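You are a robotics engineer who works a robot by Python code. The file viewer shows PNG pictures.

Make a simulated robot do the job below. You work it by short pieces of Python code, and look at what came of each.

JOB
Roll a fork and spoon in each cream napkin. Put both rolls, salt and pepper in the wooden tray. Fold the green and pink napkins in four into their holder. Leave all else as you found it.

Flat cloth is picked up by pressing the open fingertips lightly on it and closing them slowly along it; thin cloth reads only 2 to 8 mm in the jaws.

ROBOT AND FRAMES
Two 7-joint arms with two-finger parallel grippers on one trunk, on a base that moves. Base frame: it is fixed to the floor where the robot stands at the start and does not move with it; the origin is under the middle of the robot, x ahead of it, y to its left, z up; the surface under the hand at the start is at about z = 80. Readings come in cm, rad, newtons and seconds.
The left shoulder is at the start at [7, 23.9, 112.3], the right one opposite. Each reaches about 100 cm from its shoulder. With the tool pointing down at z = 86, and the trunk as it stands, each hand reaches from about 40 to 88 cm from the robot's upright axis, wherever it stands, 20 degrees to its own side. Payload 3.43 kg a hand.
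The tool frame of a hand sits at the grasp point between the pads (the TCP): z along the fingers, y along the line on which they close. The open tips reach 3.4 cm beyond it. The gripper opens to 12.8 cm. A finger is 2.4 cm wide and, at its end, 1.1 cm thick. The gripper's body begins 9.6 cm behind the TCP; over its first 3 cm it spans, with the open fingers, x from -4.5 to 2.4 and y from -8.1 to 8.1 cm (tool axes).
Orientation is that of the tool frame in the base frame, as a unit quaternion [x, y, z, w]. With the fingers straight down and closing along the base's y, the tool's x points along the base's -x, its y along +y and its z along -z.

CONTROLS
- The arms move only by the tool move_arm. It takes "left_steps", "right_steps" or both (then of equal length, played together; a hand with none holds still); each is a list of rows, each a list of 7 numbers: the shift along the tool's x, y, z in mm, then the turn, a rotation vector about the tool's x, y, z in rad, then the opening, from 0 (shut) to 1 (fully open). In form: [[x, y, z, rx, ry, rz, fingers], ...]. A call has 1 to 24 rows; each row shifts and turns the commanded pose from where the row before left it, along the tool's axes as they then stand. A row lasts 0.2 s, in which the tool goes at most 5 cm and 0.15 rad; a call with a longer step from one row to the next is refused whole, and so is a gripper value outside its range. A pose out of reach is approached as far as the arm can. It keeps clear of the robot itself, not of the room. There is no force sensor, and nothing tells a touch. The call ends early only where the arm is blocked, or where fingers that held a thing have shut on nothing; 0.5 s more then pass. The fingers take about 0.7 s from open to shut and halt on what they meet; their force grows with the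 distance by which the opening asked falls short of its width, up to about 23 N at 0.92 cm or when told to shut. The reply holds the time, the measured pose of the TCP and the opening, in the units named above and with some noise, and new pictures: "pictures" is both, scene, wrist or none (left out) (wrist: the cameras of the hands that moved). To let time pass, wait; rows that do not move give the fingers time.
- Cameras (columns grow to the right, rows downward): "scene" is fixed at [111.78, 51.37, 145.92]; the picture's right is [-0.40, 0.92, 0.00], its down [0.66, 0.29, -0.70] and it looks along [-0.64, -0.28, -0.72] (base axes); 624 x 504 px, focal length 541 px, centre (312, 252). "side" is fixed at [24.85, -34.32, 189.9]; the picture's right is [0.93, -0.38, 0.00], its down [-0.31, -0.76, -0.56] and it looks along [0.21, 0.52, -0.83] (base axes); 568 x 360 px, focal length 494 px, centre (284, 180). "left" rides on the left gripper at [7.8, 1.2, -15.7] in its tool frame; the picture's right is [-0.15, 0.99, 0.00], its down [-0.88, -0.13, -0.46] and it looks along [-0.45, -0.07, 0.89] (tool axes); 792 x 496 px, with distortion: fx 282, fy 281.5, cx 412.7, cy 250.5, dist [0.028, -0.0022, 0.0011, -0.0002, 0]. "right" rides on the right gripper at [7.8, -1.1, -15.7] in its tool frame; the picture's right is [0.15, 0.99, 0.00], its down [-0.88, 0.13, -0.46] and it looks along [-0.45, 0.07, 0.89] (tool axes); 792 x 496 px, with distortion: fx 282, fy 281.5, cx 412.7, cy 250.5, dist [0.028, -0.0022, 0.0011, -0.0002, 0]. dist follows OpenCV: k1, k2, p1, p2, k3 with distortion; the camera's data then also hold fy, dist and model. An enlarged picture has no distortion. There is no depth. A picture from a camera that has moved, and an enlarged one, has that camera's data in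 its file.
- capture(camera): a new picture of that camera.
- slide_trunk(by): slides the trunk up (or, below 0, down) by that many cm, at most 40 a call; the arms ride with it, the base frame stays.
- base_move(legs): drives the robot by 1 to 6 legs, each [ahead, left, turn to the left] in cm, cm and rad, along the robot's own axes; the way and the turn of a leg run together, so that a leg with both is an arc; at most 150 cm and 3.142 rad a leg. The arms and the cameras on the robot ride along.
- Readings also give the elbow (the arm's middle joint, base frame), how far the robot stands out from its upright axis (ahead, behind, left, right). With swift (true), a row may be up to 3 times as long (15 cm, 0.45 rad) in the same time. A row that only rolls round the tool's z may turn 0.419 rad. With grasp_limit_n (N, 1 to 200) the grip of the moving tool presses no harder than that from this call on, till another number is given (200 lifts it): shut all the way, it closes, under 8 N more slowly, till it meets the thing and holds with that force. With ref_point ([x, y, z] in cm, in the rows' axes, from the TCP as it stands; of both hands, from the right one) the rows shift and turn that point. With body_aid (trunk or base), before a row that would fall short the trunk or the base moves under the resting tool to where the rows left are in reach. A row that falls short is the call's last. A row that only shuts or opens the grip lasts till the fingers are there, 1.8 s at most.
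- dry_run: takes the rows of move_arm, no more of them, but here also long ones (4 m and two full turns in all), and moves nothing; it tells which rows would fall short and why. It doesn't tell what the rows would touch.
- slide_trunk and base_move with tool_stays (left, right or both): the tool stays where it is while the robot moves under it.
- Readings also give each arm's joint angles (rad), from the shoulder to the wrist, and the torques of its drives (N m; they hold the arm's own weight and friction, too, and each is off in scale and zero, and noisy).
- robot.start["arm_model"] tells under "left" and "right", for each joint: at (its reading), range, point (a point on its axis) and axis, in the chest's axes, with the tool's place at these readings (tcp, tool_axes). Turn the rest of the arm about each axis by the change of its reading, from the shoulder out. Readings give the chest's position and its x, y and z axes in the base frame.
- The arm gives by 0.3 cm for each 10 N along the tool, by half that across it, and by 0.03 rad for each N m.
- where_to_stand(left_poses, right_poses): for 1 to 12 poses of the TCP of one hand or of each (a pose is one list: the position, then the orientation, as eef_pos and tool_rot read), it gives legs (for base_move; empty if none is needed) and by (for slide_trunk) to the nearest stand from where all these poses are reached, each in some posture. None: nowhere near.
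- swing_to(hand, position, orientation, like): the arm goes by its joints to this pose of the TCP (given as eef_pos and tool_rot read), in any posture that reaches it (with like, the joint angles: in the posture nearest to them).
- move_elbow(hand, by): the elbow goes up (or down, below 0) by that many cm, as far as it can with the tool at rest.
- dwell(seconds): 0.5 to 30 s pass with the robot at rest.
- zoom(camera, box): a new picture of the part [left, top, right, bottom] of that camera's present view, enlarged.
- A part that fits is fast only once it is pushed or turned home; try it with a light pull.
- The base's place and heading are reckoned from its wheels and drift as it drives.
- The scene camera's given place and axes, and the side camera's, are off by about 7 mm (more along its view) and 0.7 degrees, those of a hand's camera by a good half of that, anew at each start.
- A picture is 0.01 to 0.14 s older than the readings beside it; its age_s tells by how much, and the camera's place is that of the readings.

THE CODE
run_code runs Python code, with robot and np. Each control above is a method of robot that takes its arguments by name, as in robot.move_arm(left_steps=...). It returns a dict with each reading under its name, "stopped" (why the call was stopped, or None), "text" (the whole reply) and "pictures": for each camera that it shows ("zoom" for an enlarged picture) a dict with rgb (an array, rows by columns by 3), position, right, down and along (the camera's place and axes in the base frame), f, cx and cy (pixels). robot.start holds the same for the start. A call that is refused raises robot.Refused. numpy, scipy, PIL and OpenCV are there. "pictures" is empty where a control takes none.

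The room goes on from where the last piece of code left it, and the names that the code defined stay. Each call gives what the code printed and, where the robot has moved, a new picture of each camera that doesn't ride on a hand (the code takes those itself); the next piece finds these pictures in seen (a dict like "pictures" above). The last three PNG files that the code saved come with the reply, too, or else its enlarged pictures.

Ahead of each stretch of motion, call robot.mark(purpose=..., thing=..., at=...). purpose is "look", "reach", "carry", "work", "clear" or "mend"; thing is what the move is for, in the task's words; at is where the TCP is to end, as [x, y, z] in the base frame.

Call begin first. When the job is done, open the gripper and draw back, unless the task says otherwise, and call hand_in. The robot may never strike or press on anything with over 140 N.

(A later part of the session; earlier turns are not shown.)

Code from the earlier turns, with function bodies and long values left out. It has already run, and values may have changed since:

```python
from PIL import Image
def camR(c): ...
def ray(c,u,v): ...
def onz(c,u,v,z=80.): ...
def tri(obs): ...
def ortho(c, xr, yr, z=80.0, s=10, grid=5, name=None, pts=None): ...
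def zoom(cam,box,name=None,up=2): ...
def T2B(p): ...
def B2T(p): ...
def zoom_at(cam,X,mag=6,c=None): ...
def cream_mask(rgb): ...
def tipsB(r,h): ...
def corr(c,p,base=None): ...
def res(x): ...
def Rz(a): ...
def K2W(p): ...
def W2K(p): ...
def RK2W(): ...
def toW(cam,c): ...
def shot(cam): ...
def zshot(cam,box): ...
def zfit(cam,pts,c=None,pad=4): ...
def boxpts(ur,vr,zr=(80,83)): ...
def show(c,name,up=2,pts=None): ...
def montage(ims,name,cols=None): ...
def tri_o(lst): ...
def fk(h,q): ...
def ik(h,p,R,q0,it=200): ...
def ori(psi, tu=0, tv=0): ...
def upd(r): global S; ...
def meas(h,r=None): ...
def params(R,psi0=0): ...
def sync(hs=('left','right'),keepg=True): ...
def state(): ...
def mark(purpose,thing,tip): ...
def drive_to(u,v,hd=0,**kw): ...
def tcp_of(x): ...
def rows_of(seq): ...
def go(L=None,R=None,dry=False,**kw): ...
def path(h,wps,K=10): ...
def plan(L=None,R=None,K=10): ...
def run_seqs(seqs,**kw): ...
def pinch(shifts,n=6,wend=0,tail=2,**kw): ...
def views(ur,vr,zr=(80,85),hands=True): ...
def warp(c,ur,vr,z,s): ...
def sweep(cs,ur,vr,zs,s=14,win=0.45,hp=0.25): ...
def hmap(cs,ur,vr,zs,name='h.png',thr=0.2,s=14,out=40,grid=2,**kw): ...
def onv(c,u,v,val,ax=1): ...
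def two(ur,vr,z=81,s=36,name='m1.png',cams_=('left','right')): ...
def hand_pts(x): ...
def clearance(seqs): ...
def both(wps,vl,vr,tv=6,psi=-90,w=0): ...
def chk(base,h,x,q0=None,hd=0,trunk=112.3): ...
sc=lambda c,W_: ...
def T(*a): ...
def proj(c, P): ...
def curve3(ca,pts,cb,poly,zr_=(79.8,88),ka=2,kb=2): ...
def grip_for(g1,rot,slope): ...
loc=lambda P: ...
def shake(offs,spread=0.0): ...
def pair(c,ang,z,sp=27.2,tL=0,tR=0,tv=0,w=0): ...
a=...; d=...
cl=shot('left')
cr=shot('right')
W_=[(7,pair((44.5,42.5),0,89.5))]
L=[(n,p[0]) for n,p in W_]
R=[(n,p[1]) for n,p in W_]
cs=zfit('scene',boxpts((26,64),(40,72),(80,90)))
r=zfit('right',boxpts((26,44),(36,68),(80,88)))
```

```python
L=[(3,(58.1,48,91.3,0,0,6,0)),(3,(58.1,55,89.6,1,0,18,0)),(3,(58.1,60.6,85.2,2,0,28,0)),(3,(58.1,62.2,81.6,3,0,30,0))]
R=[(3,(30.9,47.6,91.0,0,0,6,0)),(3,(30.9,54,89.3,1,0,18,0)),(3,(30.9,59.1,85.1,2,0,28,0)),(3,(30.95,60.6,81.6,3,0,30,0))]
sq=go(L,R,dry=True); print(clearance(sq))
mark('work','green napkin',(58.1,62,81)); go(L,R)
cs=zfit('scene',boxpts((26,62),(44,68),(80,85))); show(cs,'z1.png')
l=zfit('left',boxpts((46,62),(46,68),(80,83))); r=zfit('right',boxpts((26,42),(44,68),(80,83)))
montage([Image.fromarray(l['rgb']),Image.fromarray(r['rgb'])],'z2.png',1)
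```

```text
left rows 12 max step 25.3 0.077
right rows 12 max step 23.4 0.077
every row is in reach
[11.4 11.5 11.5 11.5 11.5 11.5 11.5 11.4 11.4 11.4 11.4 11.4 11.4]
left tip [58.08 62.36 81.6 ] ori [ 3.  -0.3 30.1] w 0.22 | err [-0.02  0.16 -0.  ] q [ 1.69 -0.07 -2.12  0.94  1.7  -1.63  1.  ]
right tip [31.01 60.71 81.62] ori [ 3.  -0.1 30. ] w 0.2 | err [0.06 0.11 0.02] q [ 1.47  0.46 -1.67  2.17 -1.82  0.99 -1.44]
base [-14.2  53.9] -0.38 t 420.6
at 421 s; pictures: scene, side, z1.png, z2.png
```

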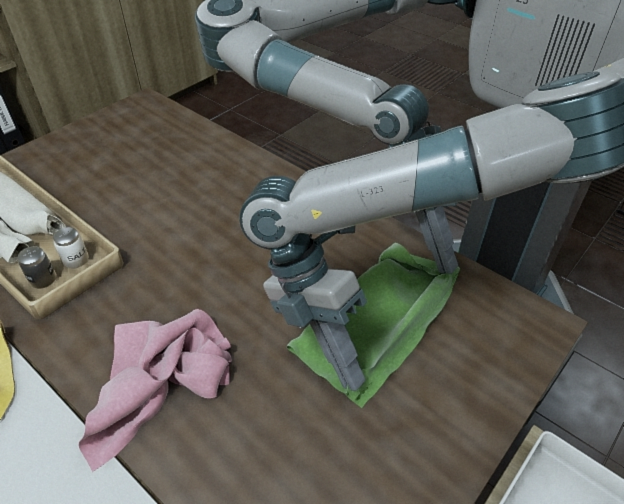

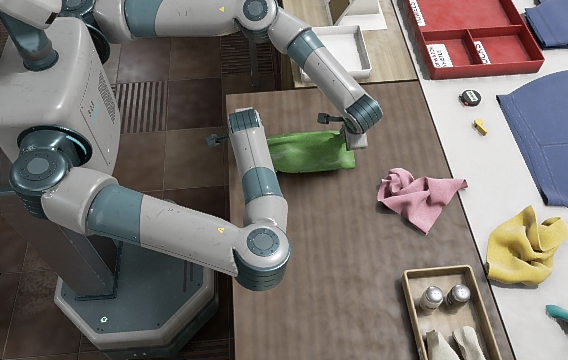

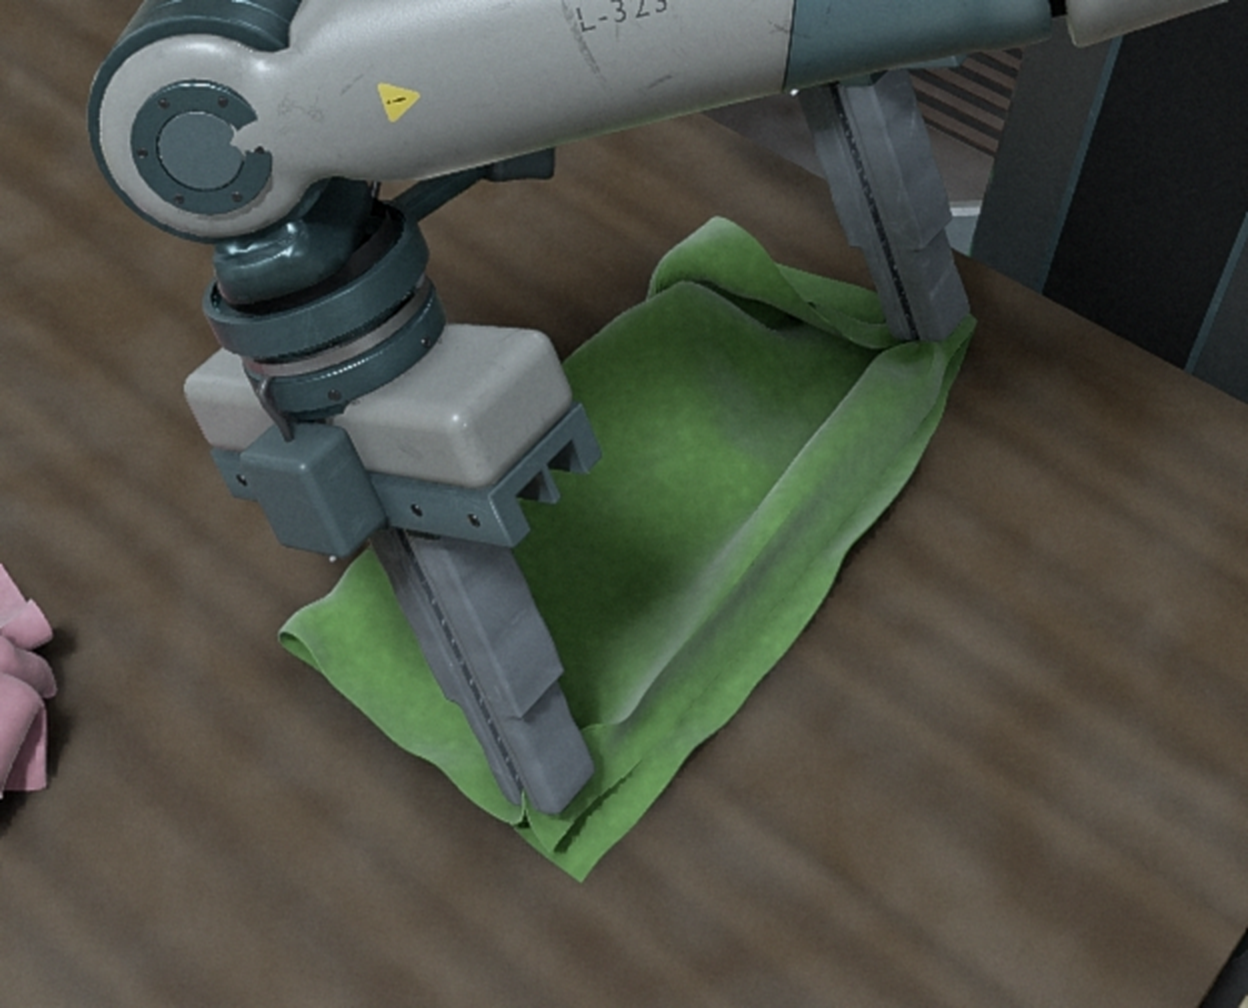

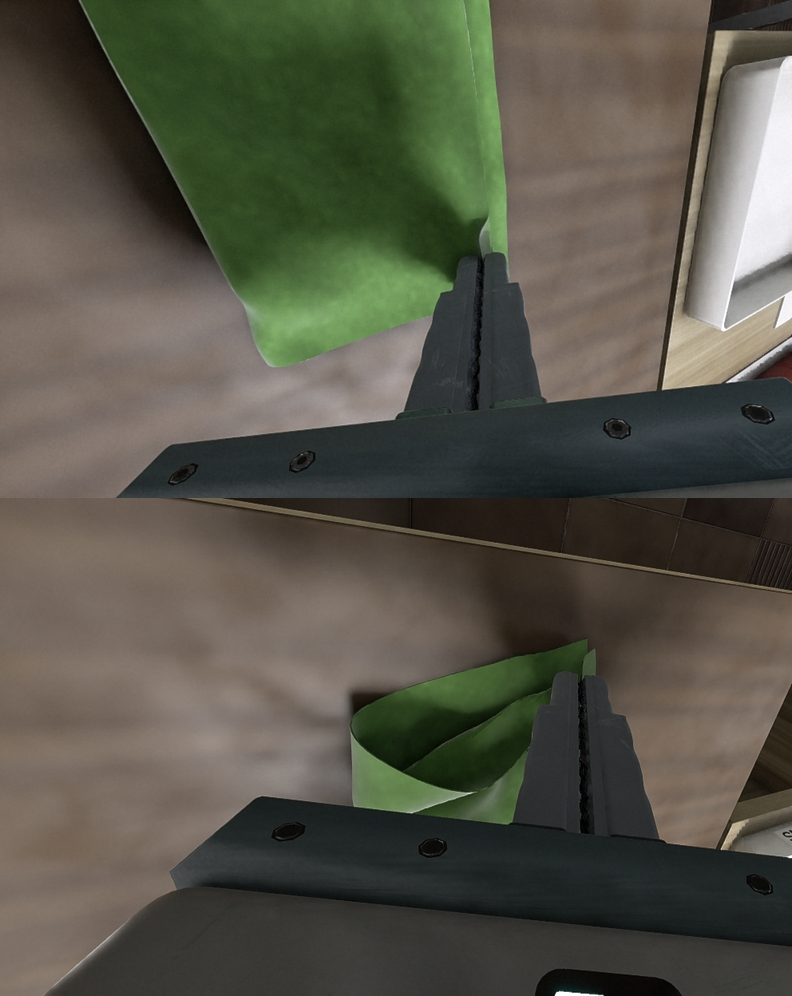

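```python
L=[(4,(58.1,62.3,80.75,3,0,3,0)),(4,(58.05,63.3,80.5,3,0,0,2.4)),(4,(57.8,62,86,14,0,0,3.0))]
R=[(4,(30.95,60.7,80.8,3,0,3,0)),(4,(30.9,61.6,80.6,3,0,0,2.4)),(4,(33,59,87,0,0,0,2.4))]
sq=go(L,R,dry=True); print(clearance(sq))
mark('clear','green napkin',(57.8,62,86)); go(L,R)
cs=zfit('scene',boxpts((26,62),(44,68),(80,85))); show(cs,'z1.png')
l=zfit('left',boxpts((46,62),(46,68),(80,83))); r=zfit('right',boxpts((26,42),(44,68),(80,83)))
montage([Image.fromarray(l['rgb']),Image.fromarray(r['rgb'])],'z2.png',1)
ortho(cs,(24,66),(40,72),z=80.4,s=24,grid=2,name='z3.png')
```

```text
left rows 13 max step 19.9 0.132
right rows 13 max step 25.3 0.132
every row is in reach
[11.4 11.4 11.4 11.4 11.4 11.4 11.4 11.4 11.4 11.4 11.1 10.5  9.6  8.7]
left tip [57.87 62.08 85.96] ori [13.9 -0.1 -0. ] w 3.05 | err [ 0.07  0.08 -0.04] q [ 1.77  0.27 -1.92  1.24  1.85 -1.36  1.15]
right tip [33.01 59.08 86.97] ori [-0.2 -0.2 -0. ] w 2.36 | err [ 0.01  0.08 -0.03] q [ 1.73  0.18 -1.7   1.94 -1.46  1.42 -1.39]
base [-14.2  53.9] -0.38 t 424.8
at 425 s; pictures: scene, side, z1.png, z2.png, z3.png
```

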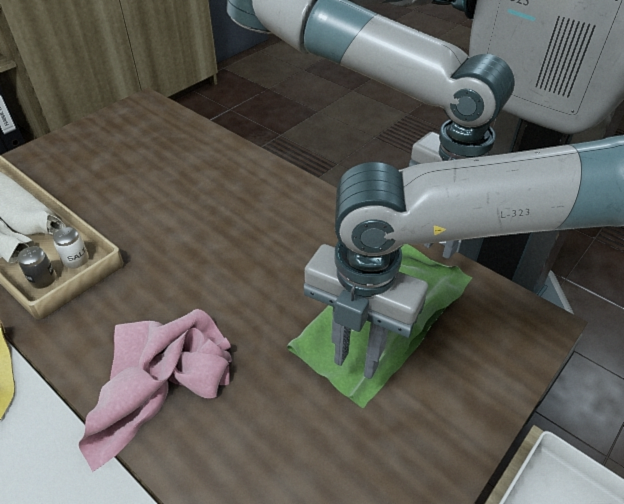

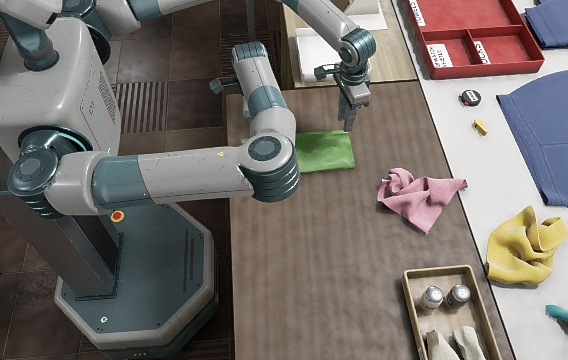

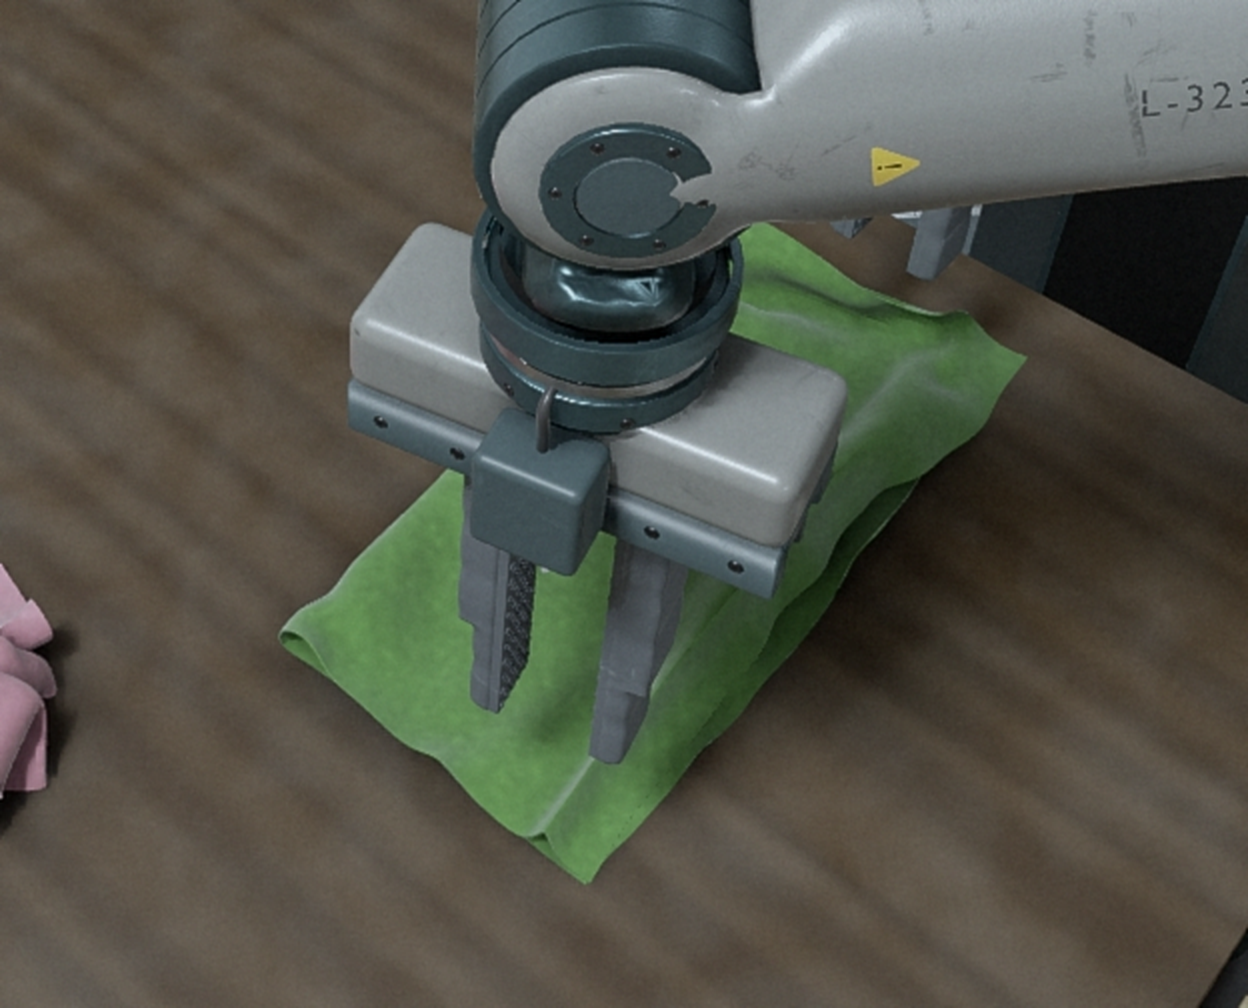

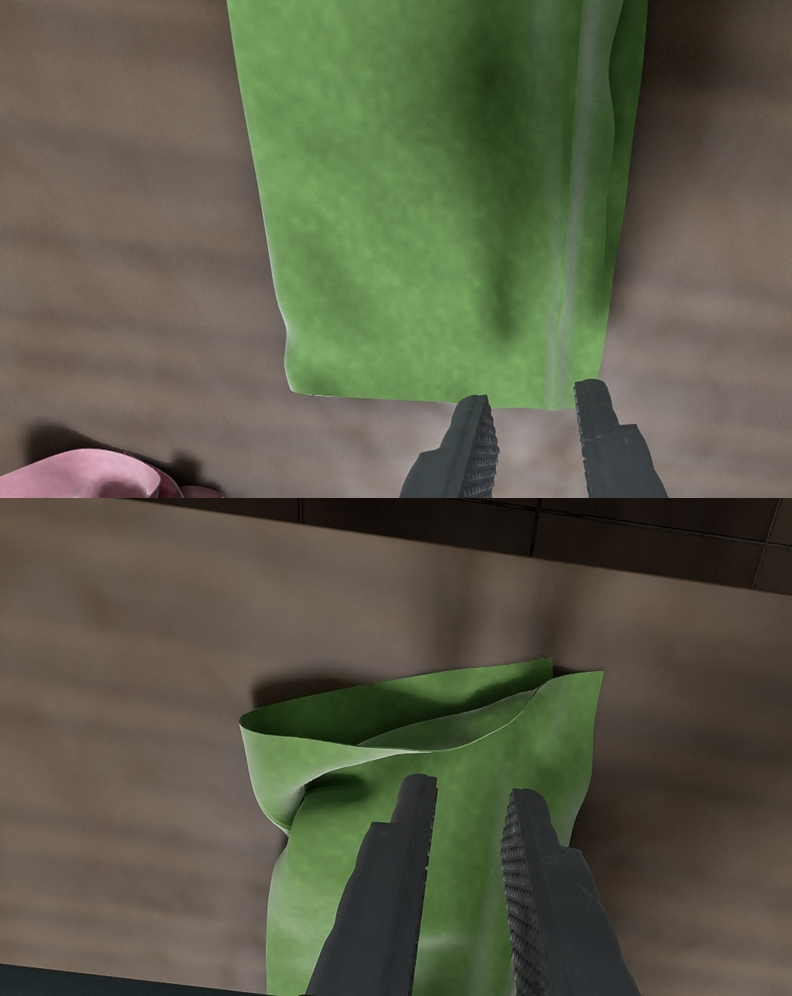

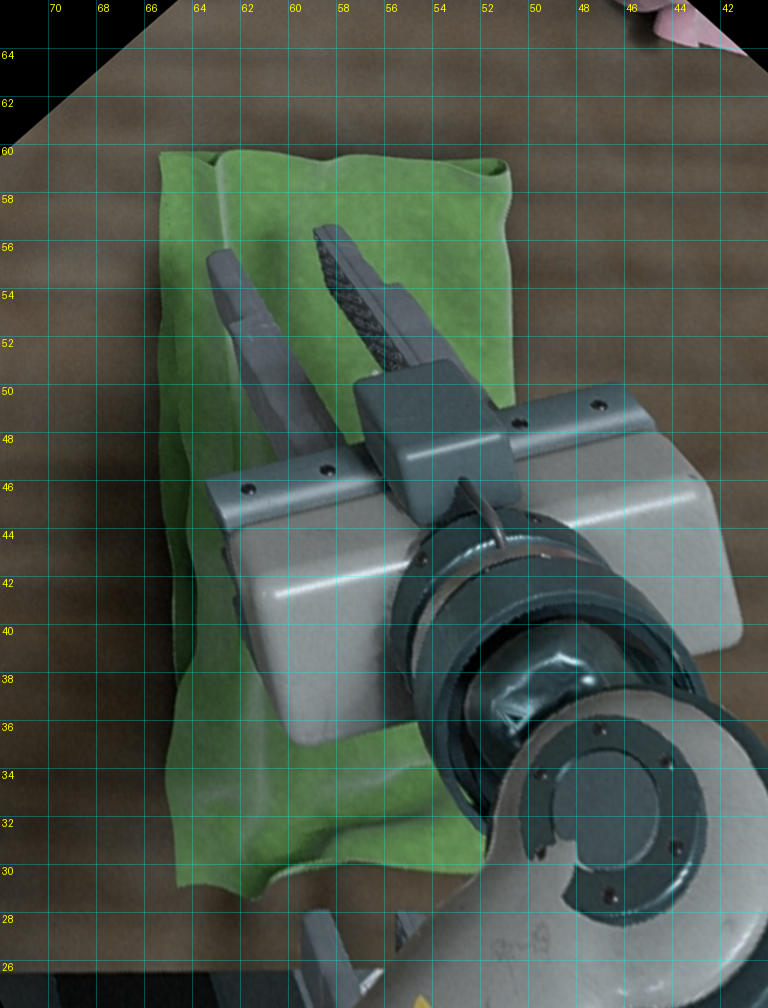

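```python
L=[(9,(56.5,57.9,83,88,0,0,3.4)),(3,(56.4,57.9,80.15,90,0,0,3.4))]
R=[(9,(40,54.3,85,0,6,0,3.4)),(3,(40,54.3,80.75,0,6,0,3.4)),(1,(39.5,54.3,80.55,0,6,0,3.4)),(8,(30.4,53.8,80.5,0,0,0,3.4))]
sq=go(L,R,dry=True); cl_=clearance(sq); print(cl_)
if cl_.min()>2.5:
    mark('work','green napkin',(30.4,53.8,80.5)); go(L,R)
    cs=zfit('scene',boxpts((26,62),(44,68),(80,85))); show(cs,'z1.png')
    l=zfit('left',boxpts((46,62),(46,68),(80,83))); r=zfit('right',boxpts((26,42),(44,68),(80,83)))
    montage([Image.fromarray(l['rgb']),Image.fromarray(r['rgb'])],'z2.png',1)
```

```text
left rows 23 max step 10.7 0.14
right rows 23 max step 18.7 0.023
every row is in reach
[ 8.7  8.   7.5  7.3  7.3  7.6  7.6  6.4  5.5  5.   4.8  4.8  4.7  4.8
  4.8  5.3  5.9  6.7  7.5  8.3  9.3 10.4 11.6 12.9]
left tip [56.48 57.98 80.23] ori [89.9 -0.1  0.1] w 3.34 | err [0.08 0.08 0.08] q [ 1.74  0.18 -2.04  1.24  1.89 -1.22  2.53]
right tip [30.4  53.8  80.47] ori [ 0.  -0.   0.1] w 3.26 | err [-0.    0.   -0.03] q [ 1.64  0.28 -1.78  2.1  -1.61  1.37 -1.32]
base [-14.2  53.9] -0.38 t 430.0
at 430 s; pictures: scene, side, z1.png, z2.png
```

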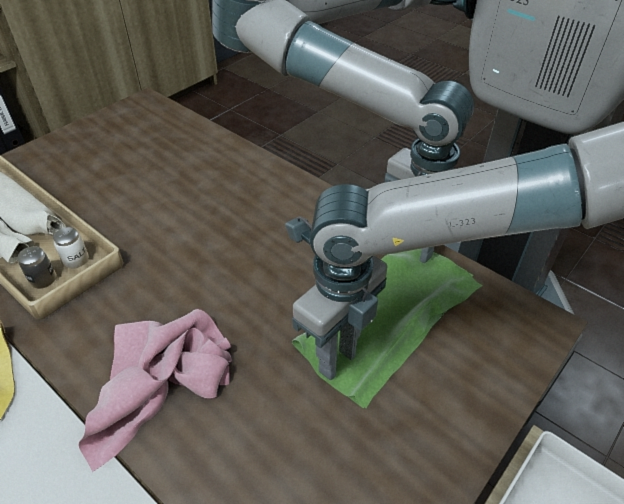

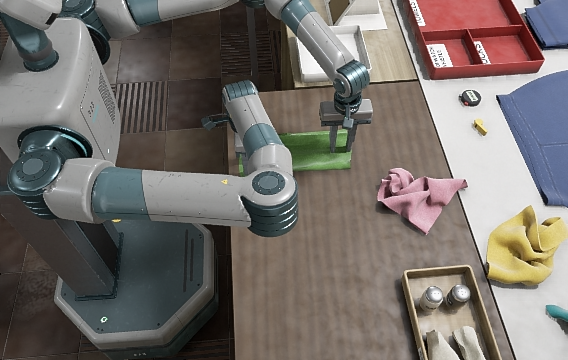

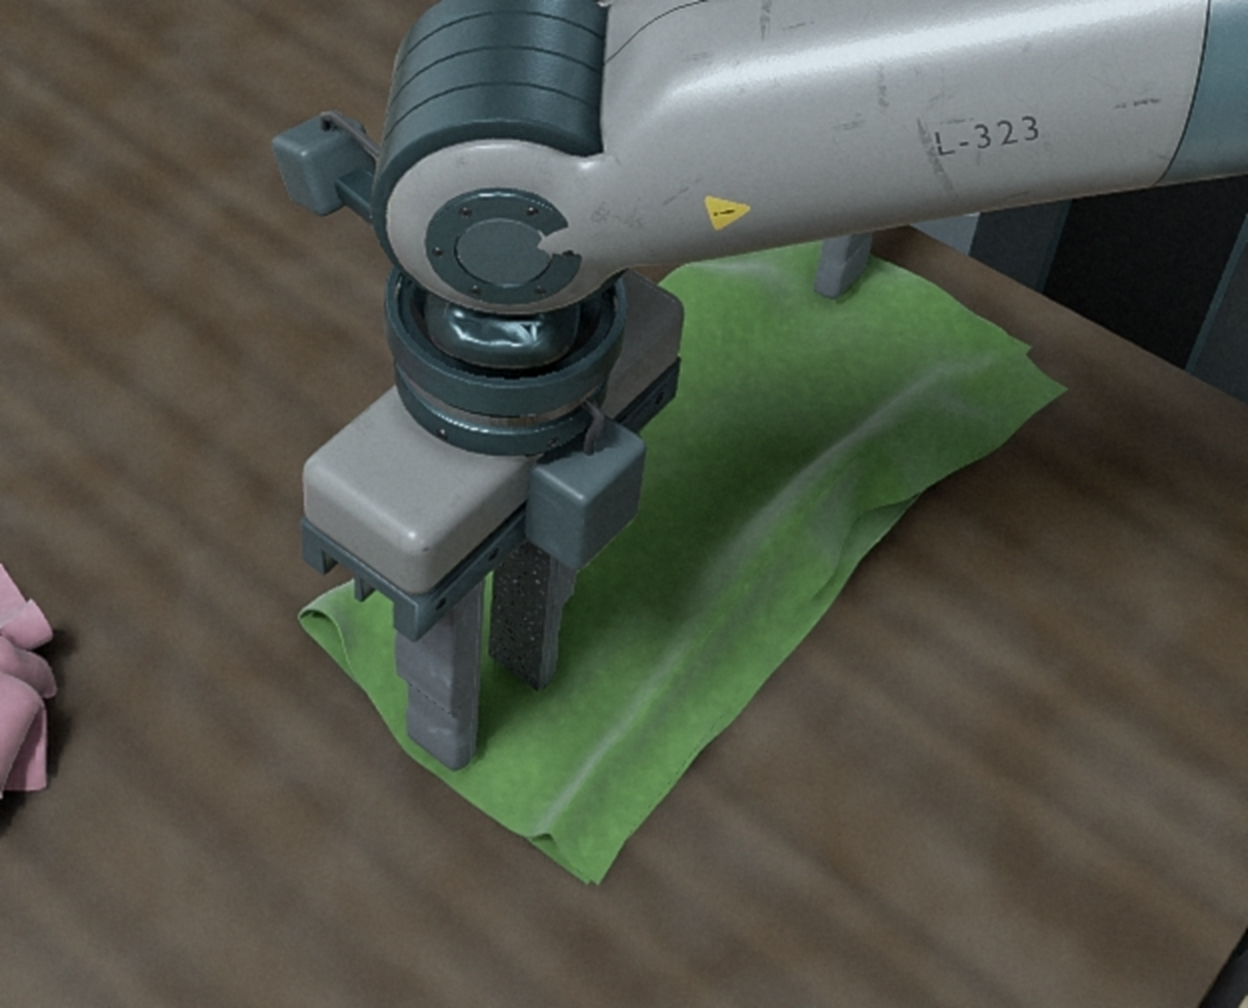

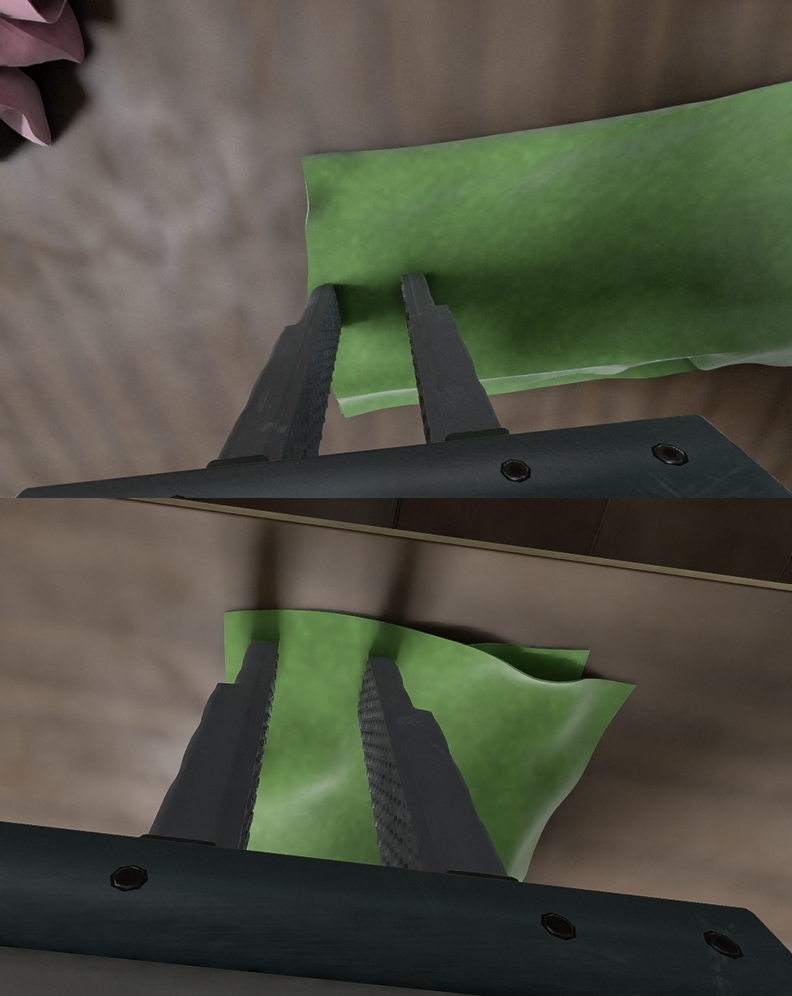

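```python
b=(-14.2,53.9)
for x in [(66.5,95.6,110,90,10,0,0),(67,95.6,108,90,15,0,0),(50.5,95.6,94,90,0,0,0),(58,95.6,90,90,15,0,0),(64,95.6,82,90,25,0,0),(64,95.6,81,90,0,0,0),(64,95.6,81,90,8,0,0),(50,60,108,90,0,0,0)]:
    chk(b,'left',x)
mark('reach','green napkin',(55,57.9,80.1))
go([(2,(56.4,57.9,80.03,90,0,0,3.4))],[(4,(30.4,52.5,85,0,0,0,3.4))])
pinch({'left':(-1.45,0)},grasp_limit_n=15)
mark('work','green napkin',(48,60,110))
go([(4,(54.3,57.9,84.5,90,0,0,0))],[(4,(31,47,89,0,0,0,3.4))])
a=zfit('scene',boxpts((48,61),(49,67),(80,86))); show(a,'z1.png')
d=zfit('side',boxpts((40,61),(49,67),(80,86))); show(d,'z2.png')
```

```text
(-14.2, 53.9) left (66.5, 95.6, 110, 90, 10, 0, 0) [ 2.    0.47 -1.98  0.56  1.94 -1.62  1.62] err 0.0 0.0 elbow [ 29.  94. 128.]
(-14.2, 53.9) left (67, 95.6, 108, 90, 15, 0, 0) [ 2.02  0.58 -1.98  0.81  1.9  -1.47  1.75] err 0.0 0.0 elbow [ 27.  99. 128.]
(-14.2, 53.9) left (50.5, 95.6, 94, 90, 0, 0, 0) [ 2.04  0.88 -2.11  1.48  1.88 -1.44  2.07] err 0.0 0.0 elbow [ 19. 109. 124.]
(-14.2, 53.9) left (58, 95.6, 90, 90, 15, 0, 0) [ 1.97  0.88 -2.13  1.48  1.71 -1.13  2.12] err 0.0 0.0 elbow [ 20. 109. 122.]
(-14.2, 53.9) left (64, 95.6, 82, 90, 25, 0, 0) [ 1.81  0.83 -2.17  1.41  1.55 -0.82  2.2 ] err 0.0 0.0 elbow [ 23. 107. 118.]
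(-14.2, 53.9) left (64, 95.6, 81, 90, 0, 0, 0) [ 1.66  0.55 -2.04  0.75  1.94 -1.35  1.72] err 0.0 0.0 elbow [ 31.  97. 114.]
(-14.2, 53.9) left (64, 95.6, 81, 90, 8, 0, 0) [ 1.71  0.66 -2.07  1.02  1.85 -1.16  1.87] err 0.0 0.0 elbow [ 28. 102. 116.]
(-14.2, 53.9) left (50, 60, 108, 90, 0, 0, 0) [ 2.13  0.28 -1.89  1.35  2.12 -1.55  2.55] err 0.0 0.0 elbow [ 29.  86. 134.]
left tip [56.48 57.98 80.22] ori [90.   0.1  0.1] w 3.34 | err [0.08 0.08 0.19] q [ 1.74  0.18 -2.04  1.24  1.88 -1.22  2.54]
right tip [30.36 52.54 84.94] ori [ 0.  -0.   0.1] w 3.26 | err [-0.04  0.04 -0.06] q [ 1.72  0.32 -1.74  2.13 -1.52  1.4  -1.34]
base [-14.2  53.9] -0.38 t 431.2
left tip [55.08 57.95 80.22] ori [90.3  0.2 -0.1] w 0.14 | err [0.13 0.05 0.19] q [ 1.75  0.2  -2.04  1.31  1.87 -1.2   2.59]
right tip [30.39 52.53 84.94] ori [0. 0. 0.] w 3.26 | err [-0.01  0.03 -0.06] q [ 1.72  0.32 -1.74  2.13 -1.52  1.4  -1.34]
base [-14.2  53.9] -0.38 t 433.7
left tip [54.33 58.03 84.47] ori [90.3  0.   0. ] w 0.14 | err [ 0.03  0.13 -0.03] q [ 1.82  0.22 -2.03  1.35  1.91 -1.25  2.6 ]
right tip [30.99 47.   88.88] ori [ 0.  -0.   0.1] w 3.26 | err [-0.01  0.   -0.12] q [ 1.78  0.47 -1.69  2.2  -1.44  1.44 -1.43]
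base [-14.2  53.9] -0.38 t 435.1
at 435 s; pictures: scene, side, z1.png, z2.png
```

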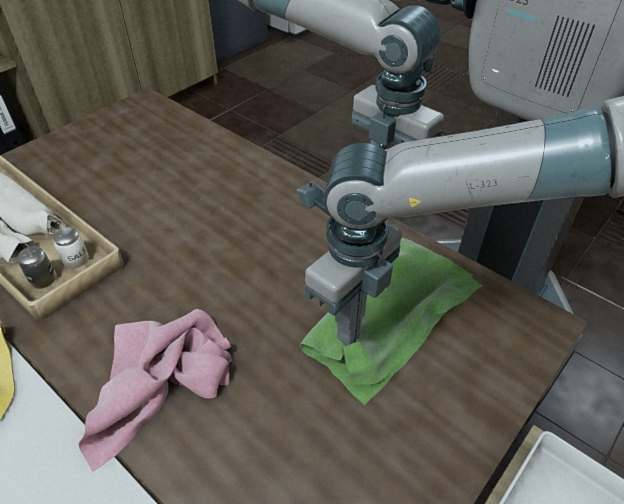

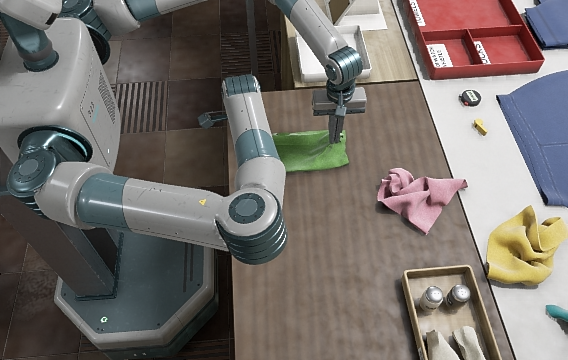

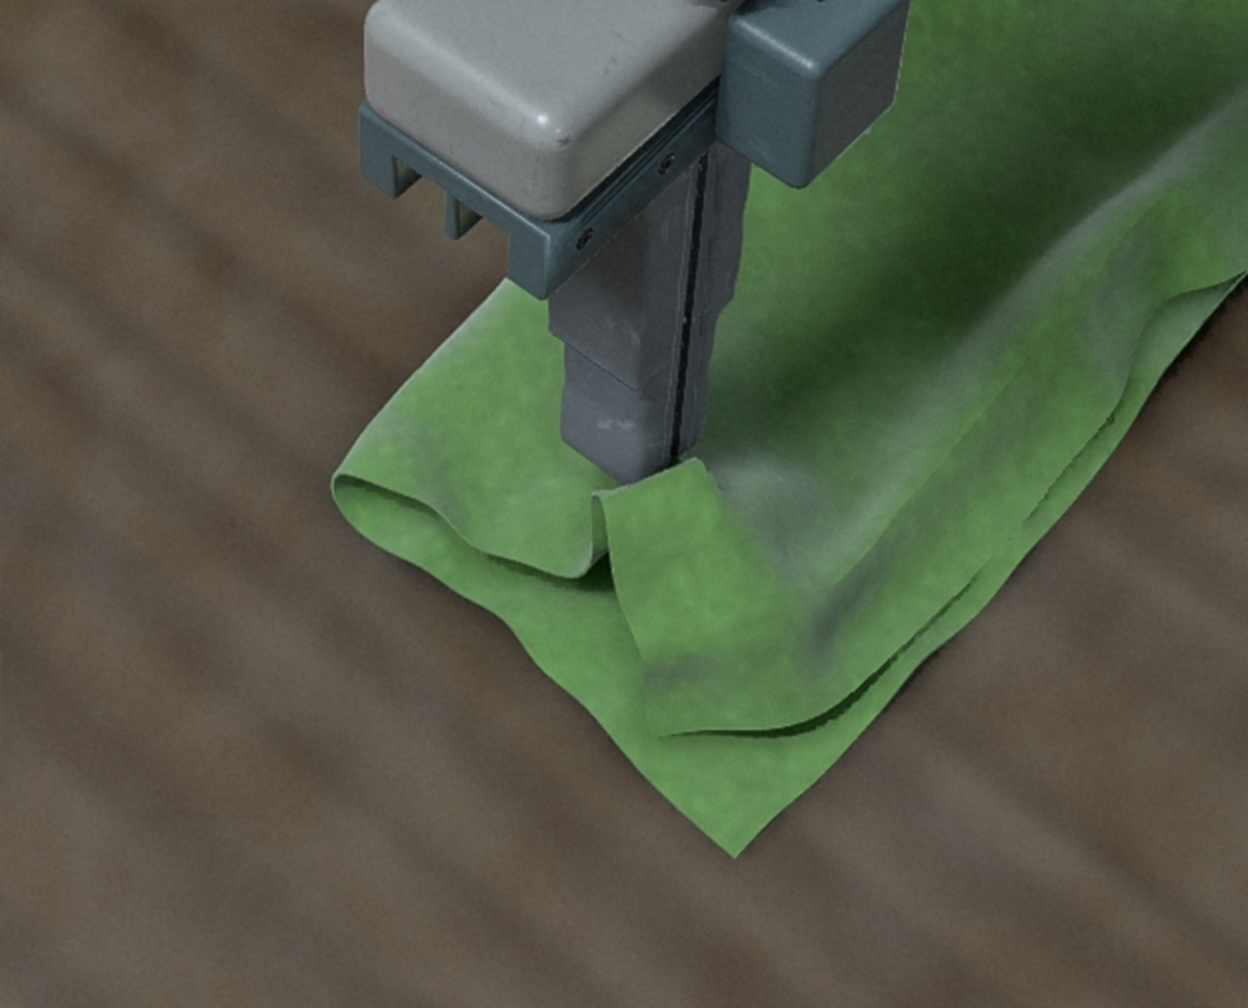

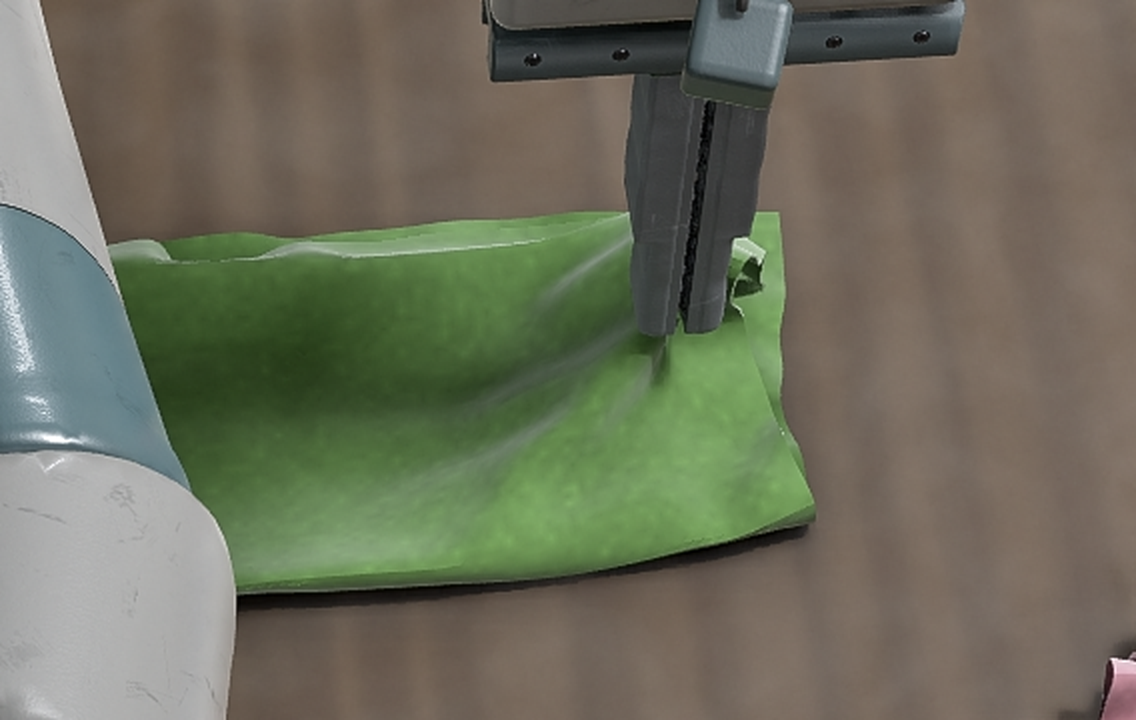

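```python
mark('mend','green napkin',(56.3,57.9,80.1))
go([(3,(53.7,57.9,81.6,90,0,0,0)),(4,(56.2,57.9,82.3,90,-1,0,4.8))],None)
a=zfit('scene',boxpts((50,61),(49,67),(80,84))); show(a,'z1.png')
d=zfit('side',boxpts((48,61),(49,67),(80,84))); show(d,'z2.png')
l=zfit('left',boxpts((50,61),(49,67),(80,82))); ortho(l,(50,62),(48,68),z=80.2,s=50,grid=1,name='z3.png')
```

```text
left tip [56.21 58.   82.25] ori [90.1 -1.   0.2] w 4.8 | err [ 0.01  0.1  -0.05] q [ 1.76  0.18 -2.01  1.24  1.91 -1.27  2.53]
right tip [30.99 47.03 88.88] ori [ 0.  -0.   0.1] w 3.26 | err [-0.01  0.03 -0.12] q [ 1.78  0.47 -1.69  2.2  -1.44  1.44 -1.43]
base [-14.2  53.9] -0.38 t 437.3
at 437 s; pictures: scene, side, z1.png, z2.png, z3.png
```

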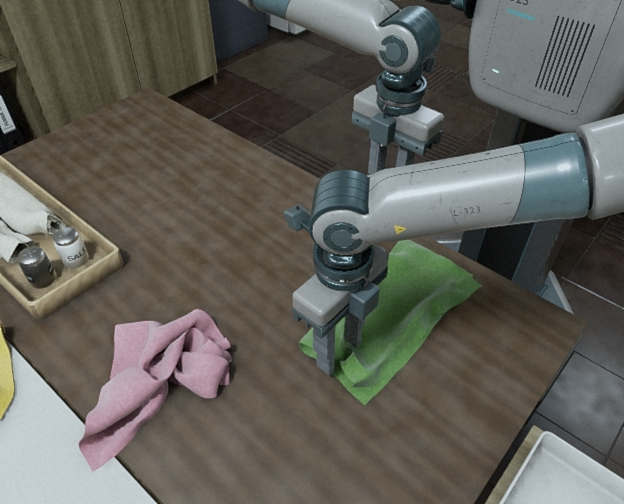

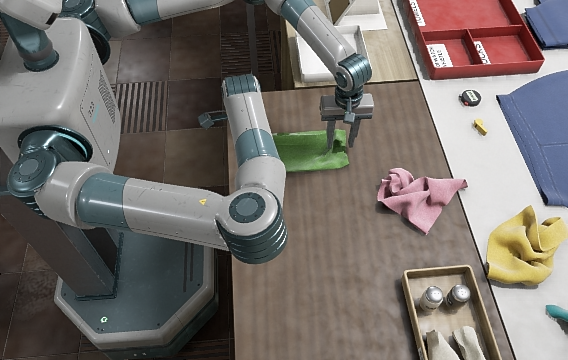

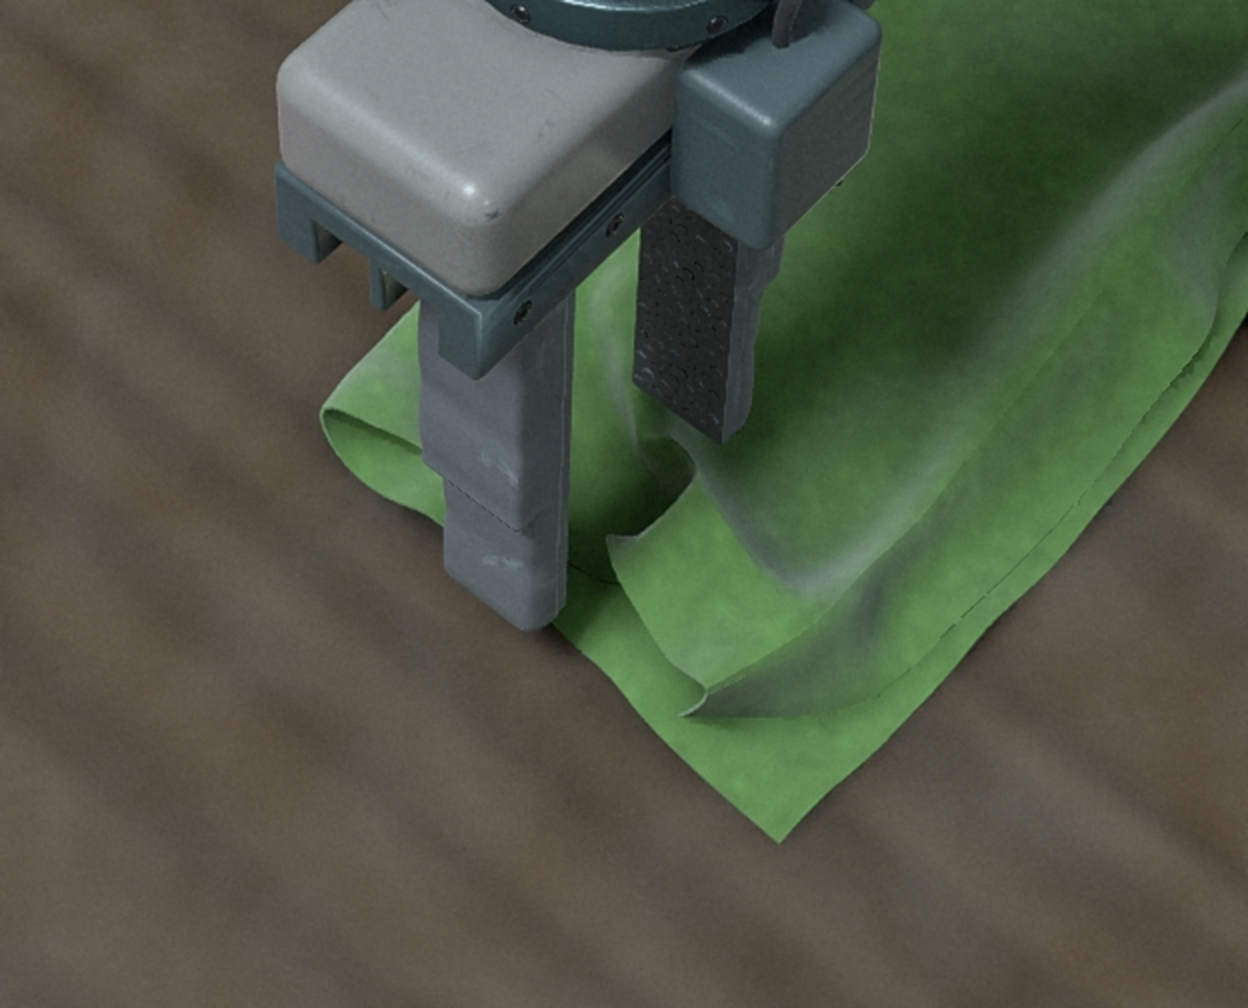

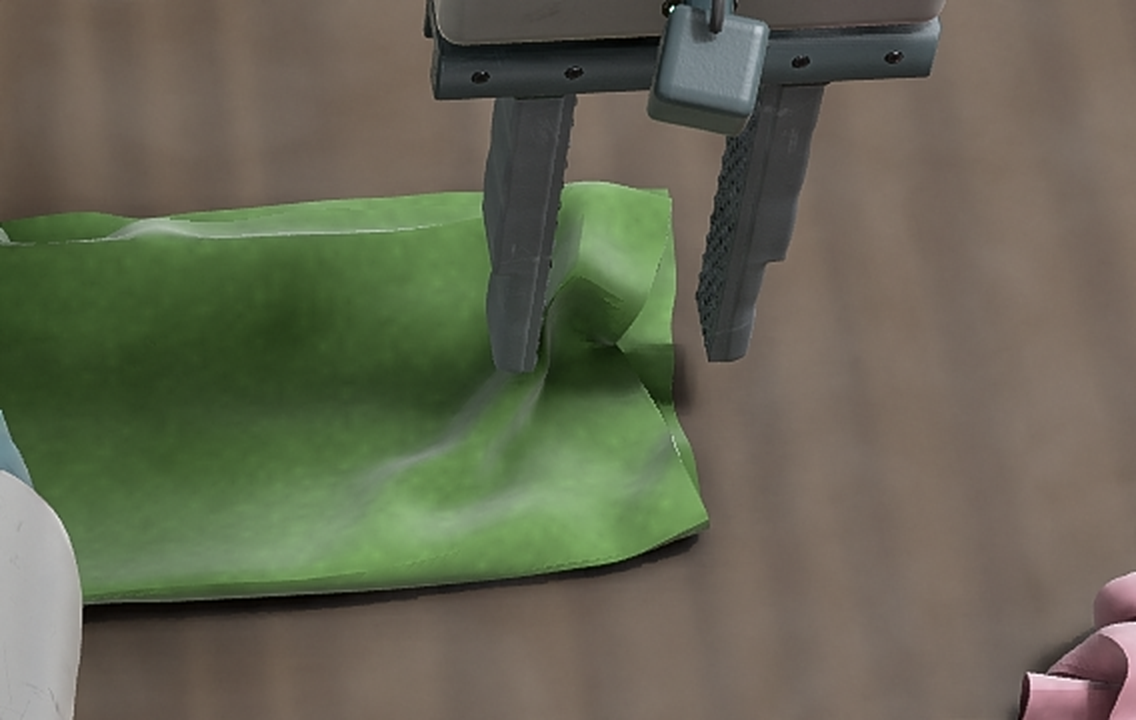

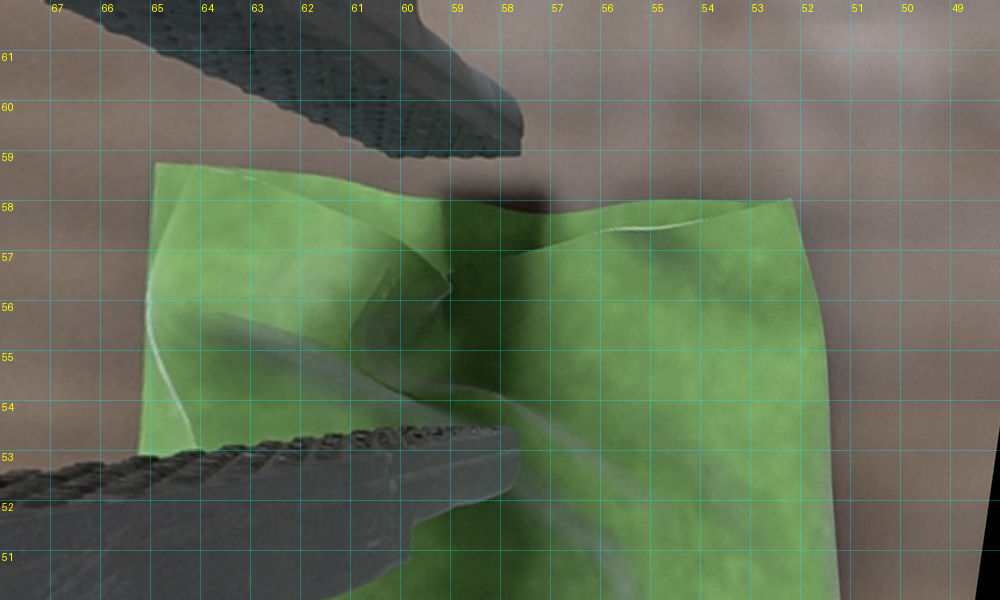

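```python
go([(2,(55.0,58.2,81.3,90,-1,0,4.4)),(3,(54.95,58.2,79.95,90,-1,0,4.4))],None)
pinch({'left':(-1.8,0)},n=8,grasp_limit_n=15)
mark('work','green napkin',(48,60,110))
go([(4,(52.6,58.2,84.5,90,0,0,0))],None)
a=zfit('scene',boxpts((46,60),(49,67),(80,86))); show(a,'z1.png')
d=zfit('side',boxpts((40,60),(49,67),(80,86))); show(d,'z2.png')
```

```text
left tip [55.07 58.37 80.2 ] ori [90.3 -0.7  0.2] w 4.38 | err [0.12 0.17 0.25] q [ 1.75  0.2  -2.05  1.29  1.89 -1.22  2.56]
right tip [31.   47.01 88.92] ori [0. 0. 0.] w 3.26 | err [ 0.    0.01 -0.08] q [ 1.78  0.47 -1.69  2.19 -1.44  1.44 -1.44]
base [-14.2  53.9] -0.38 t 438.9
left tip [53.33 58.35 80.18] ori [90.3 -0.6 -0.1] w 0.34 | err [0.18 0.15 0.23] q [ 1.77  0.22 -2.05  1.38  1.87 -1.19  2.62]
right tip [31.03 46.99 88.94] ori [ 0.  -0.   0.1] w 3.26 | err [ 0.03 -0.01 -0.06] q [ 1.78  0.47 -1.69  2.19 -1.44  1.44 -1.44]
base [-14.2  53.9] -0.38 t 442.0
left tip [52.73 58.35 84.44] ori [90.3 -0.2 -0. ] w 0.32 | err [ 0.13  0.15 -0.06] q [ 1.84  0.24 -2.03  1.42  1.9  -1.23  2.64]
right tip [31.06 47.   88.93] ori [0. 0. 0.] w 3.26 | err [ 0.06 -0.   -0.07] q [ 1.78  0.47 -1.69  2.19 -1.44  1.44 -1.44]
base [-14.2  53.9] -0.38 t 443.3
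at 444 s; pictures: scene, side, z1.png, z2.png
```

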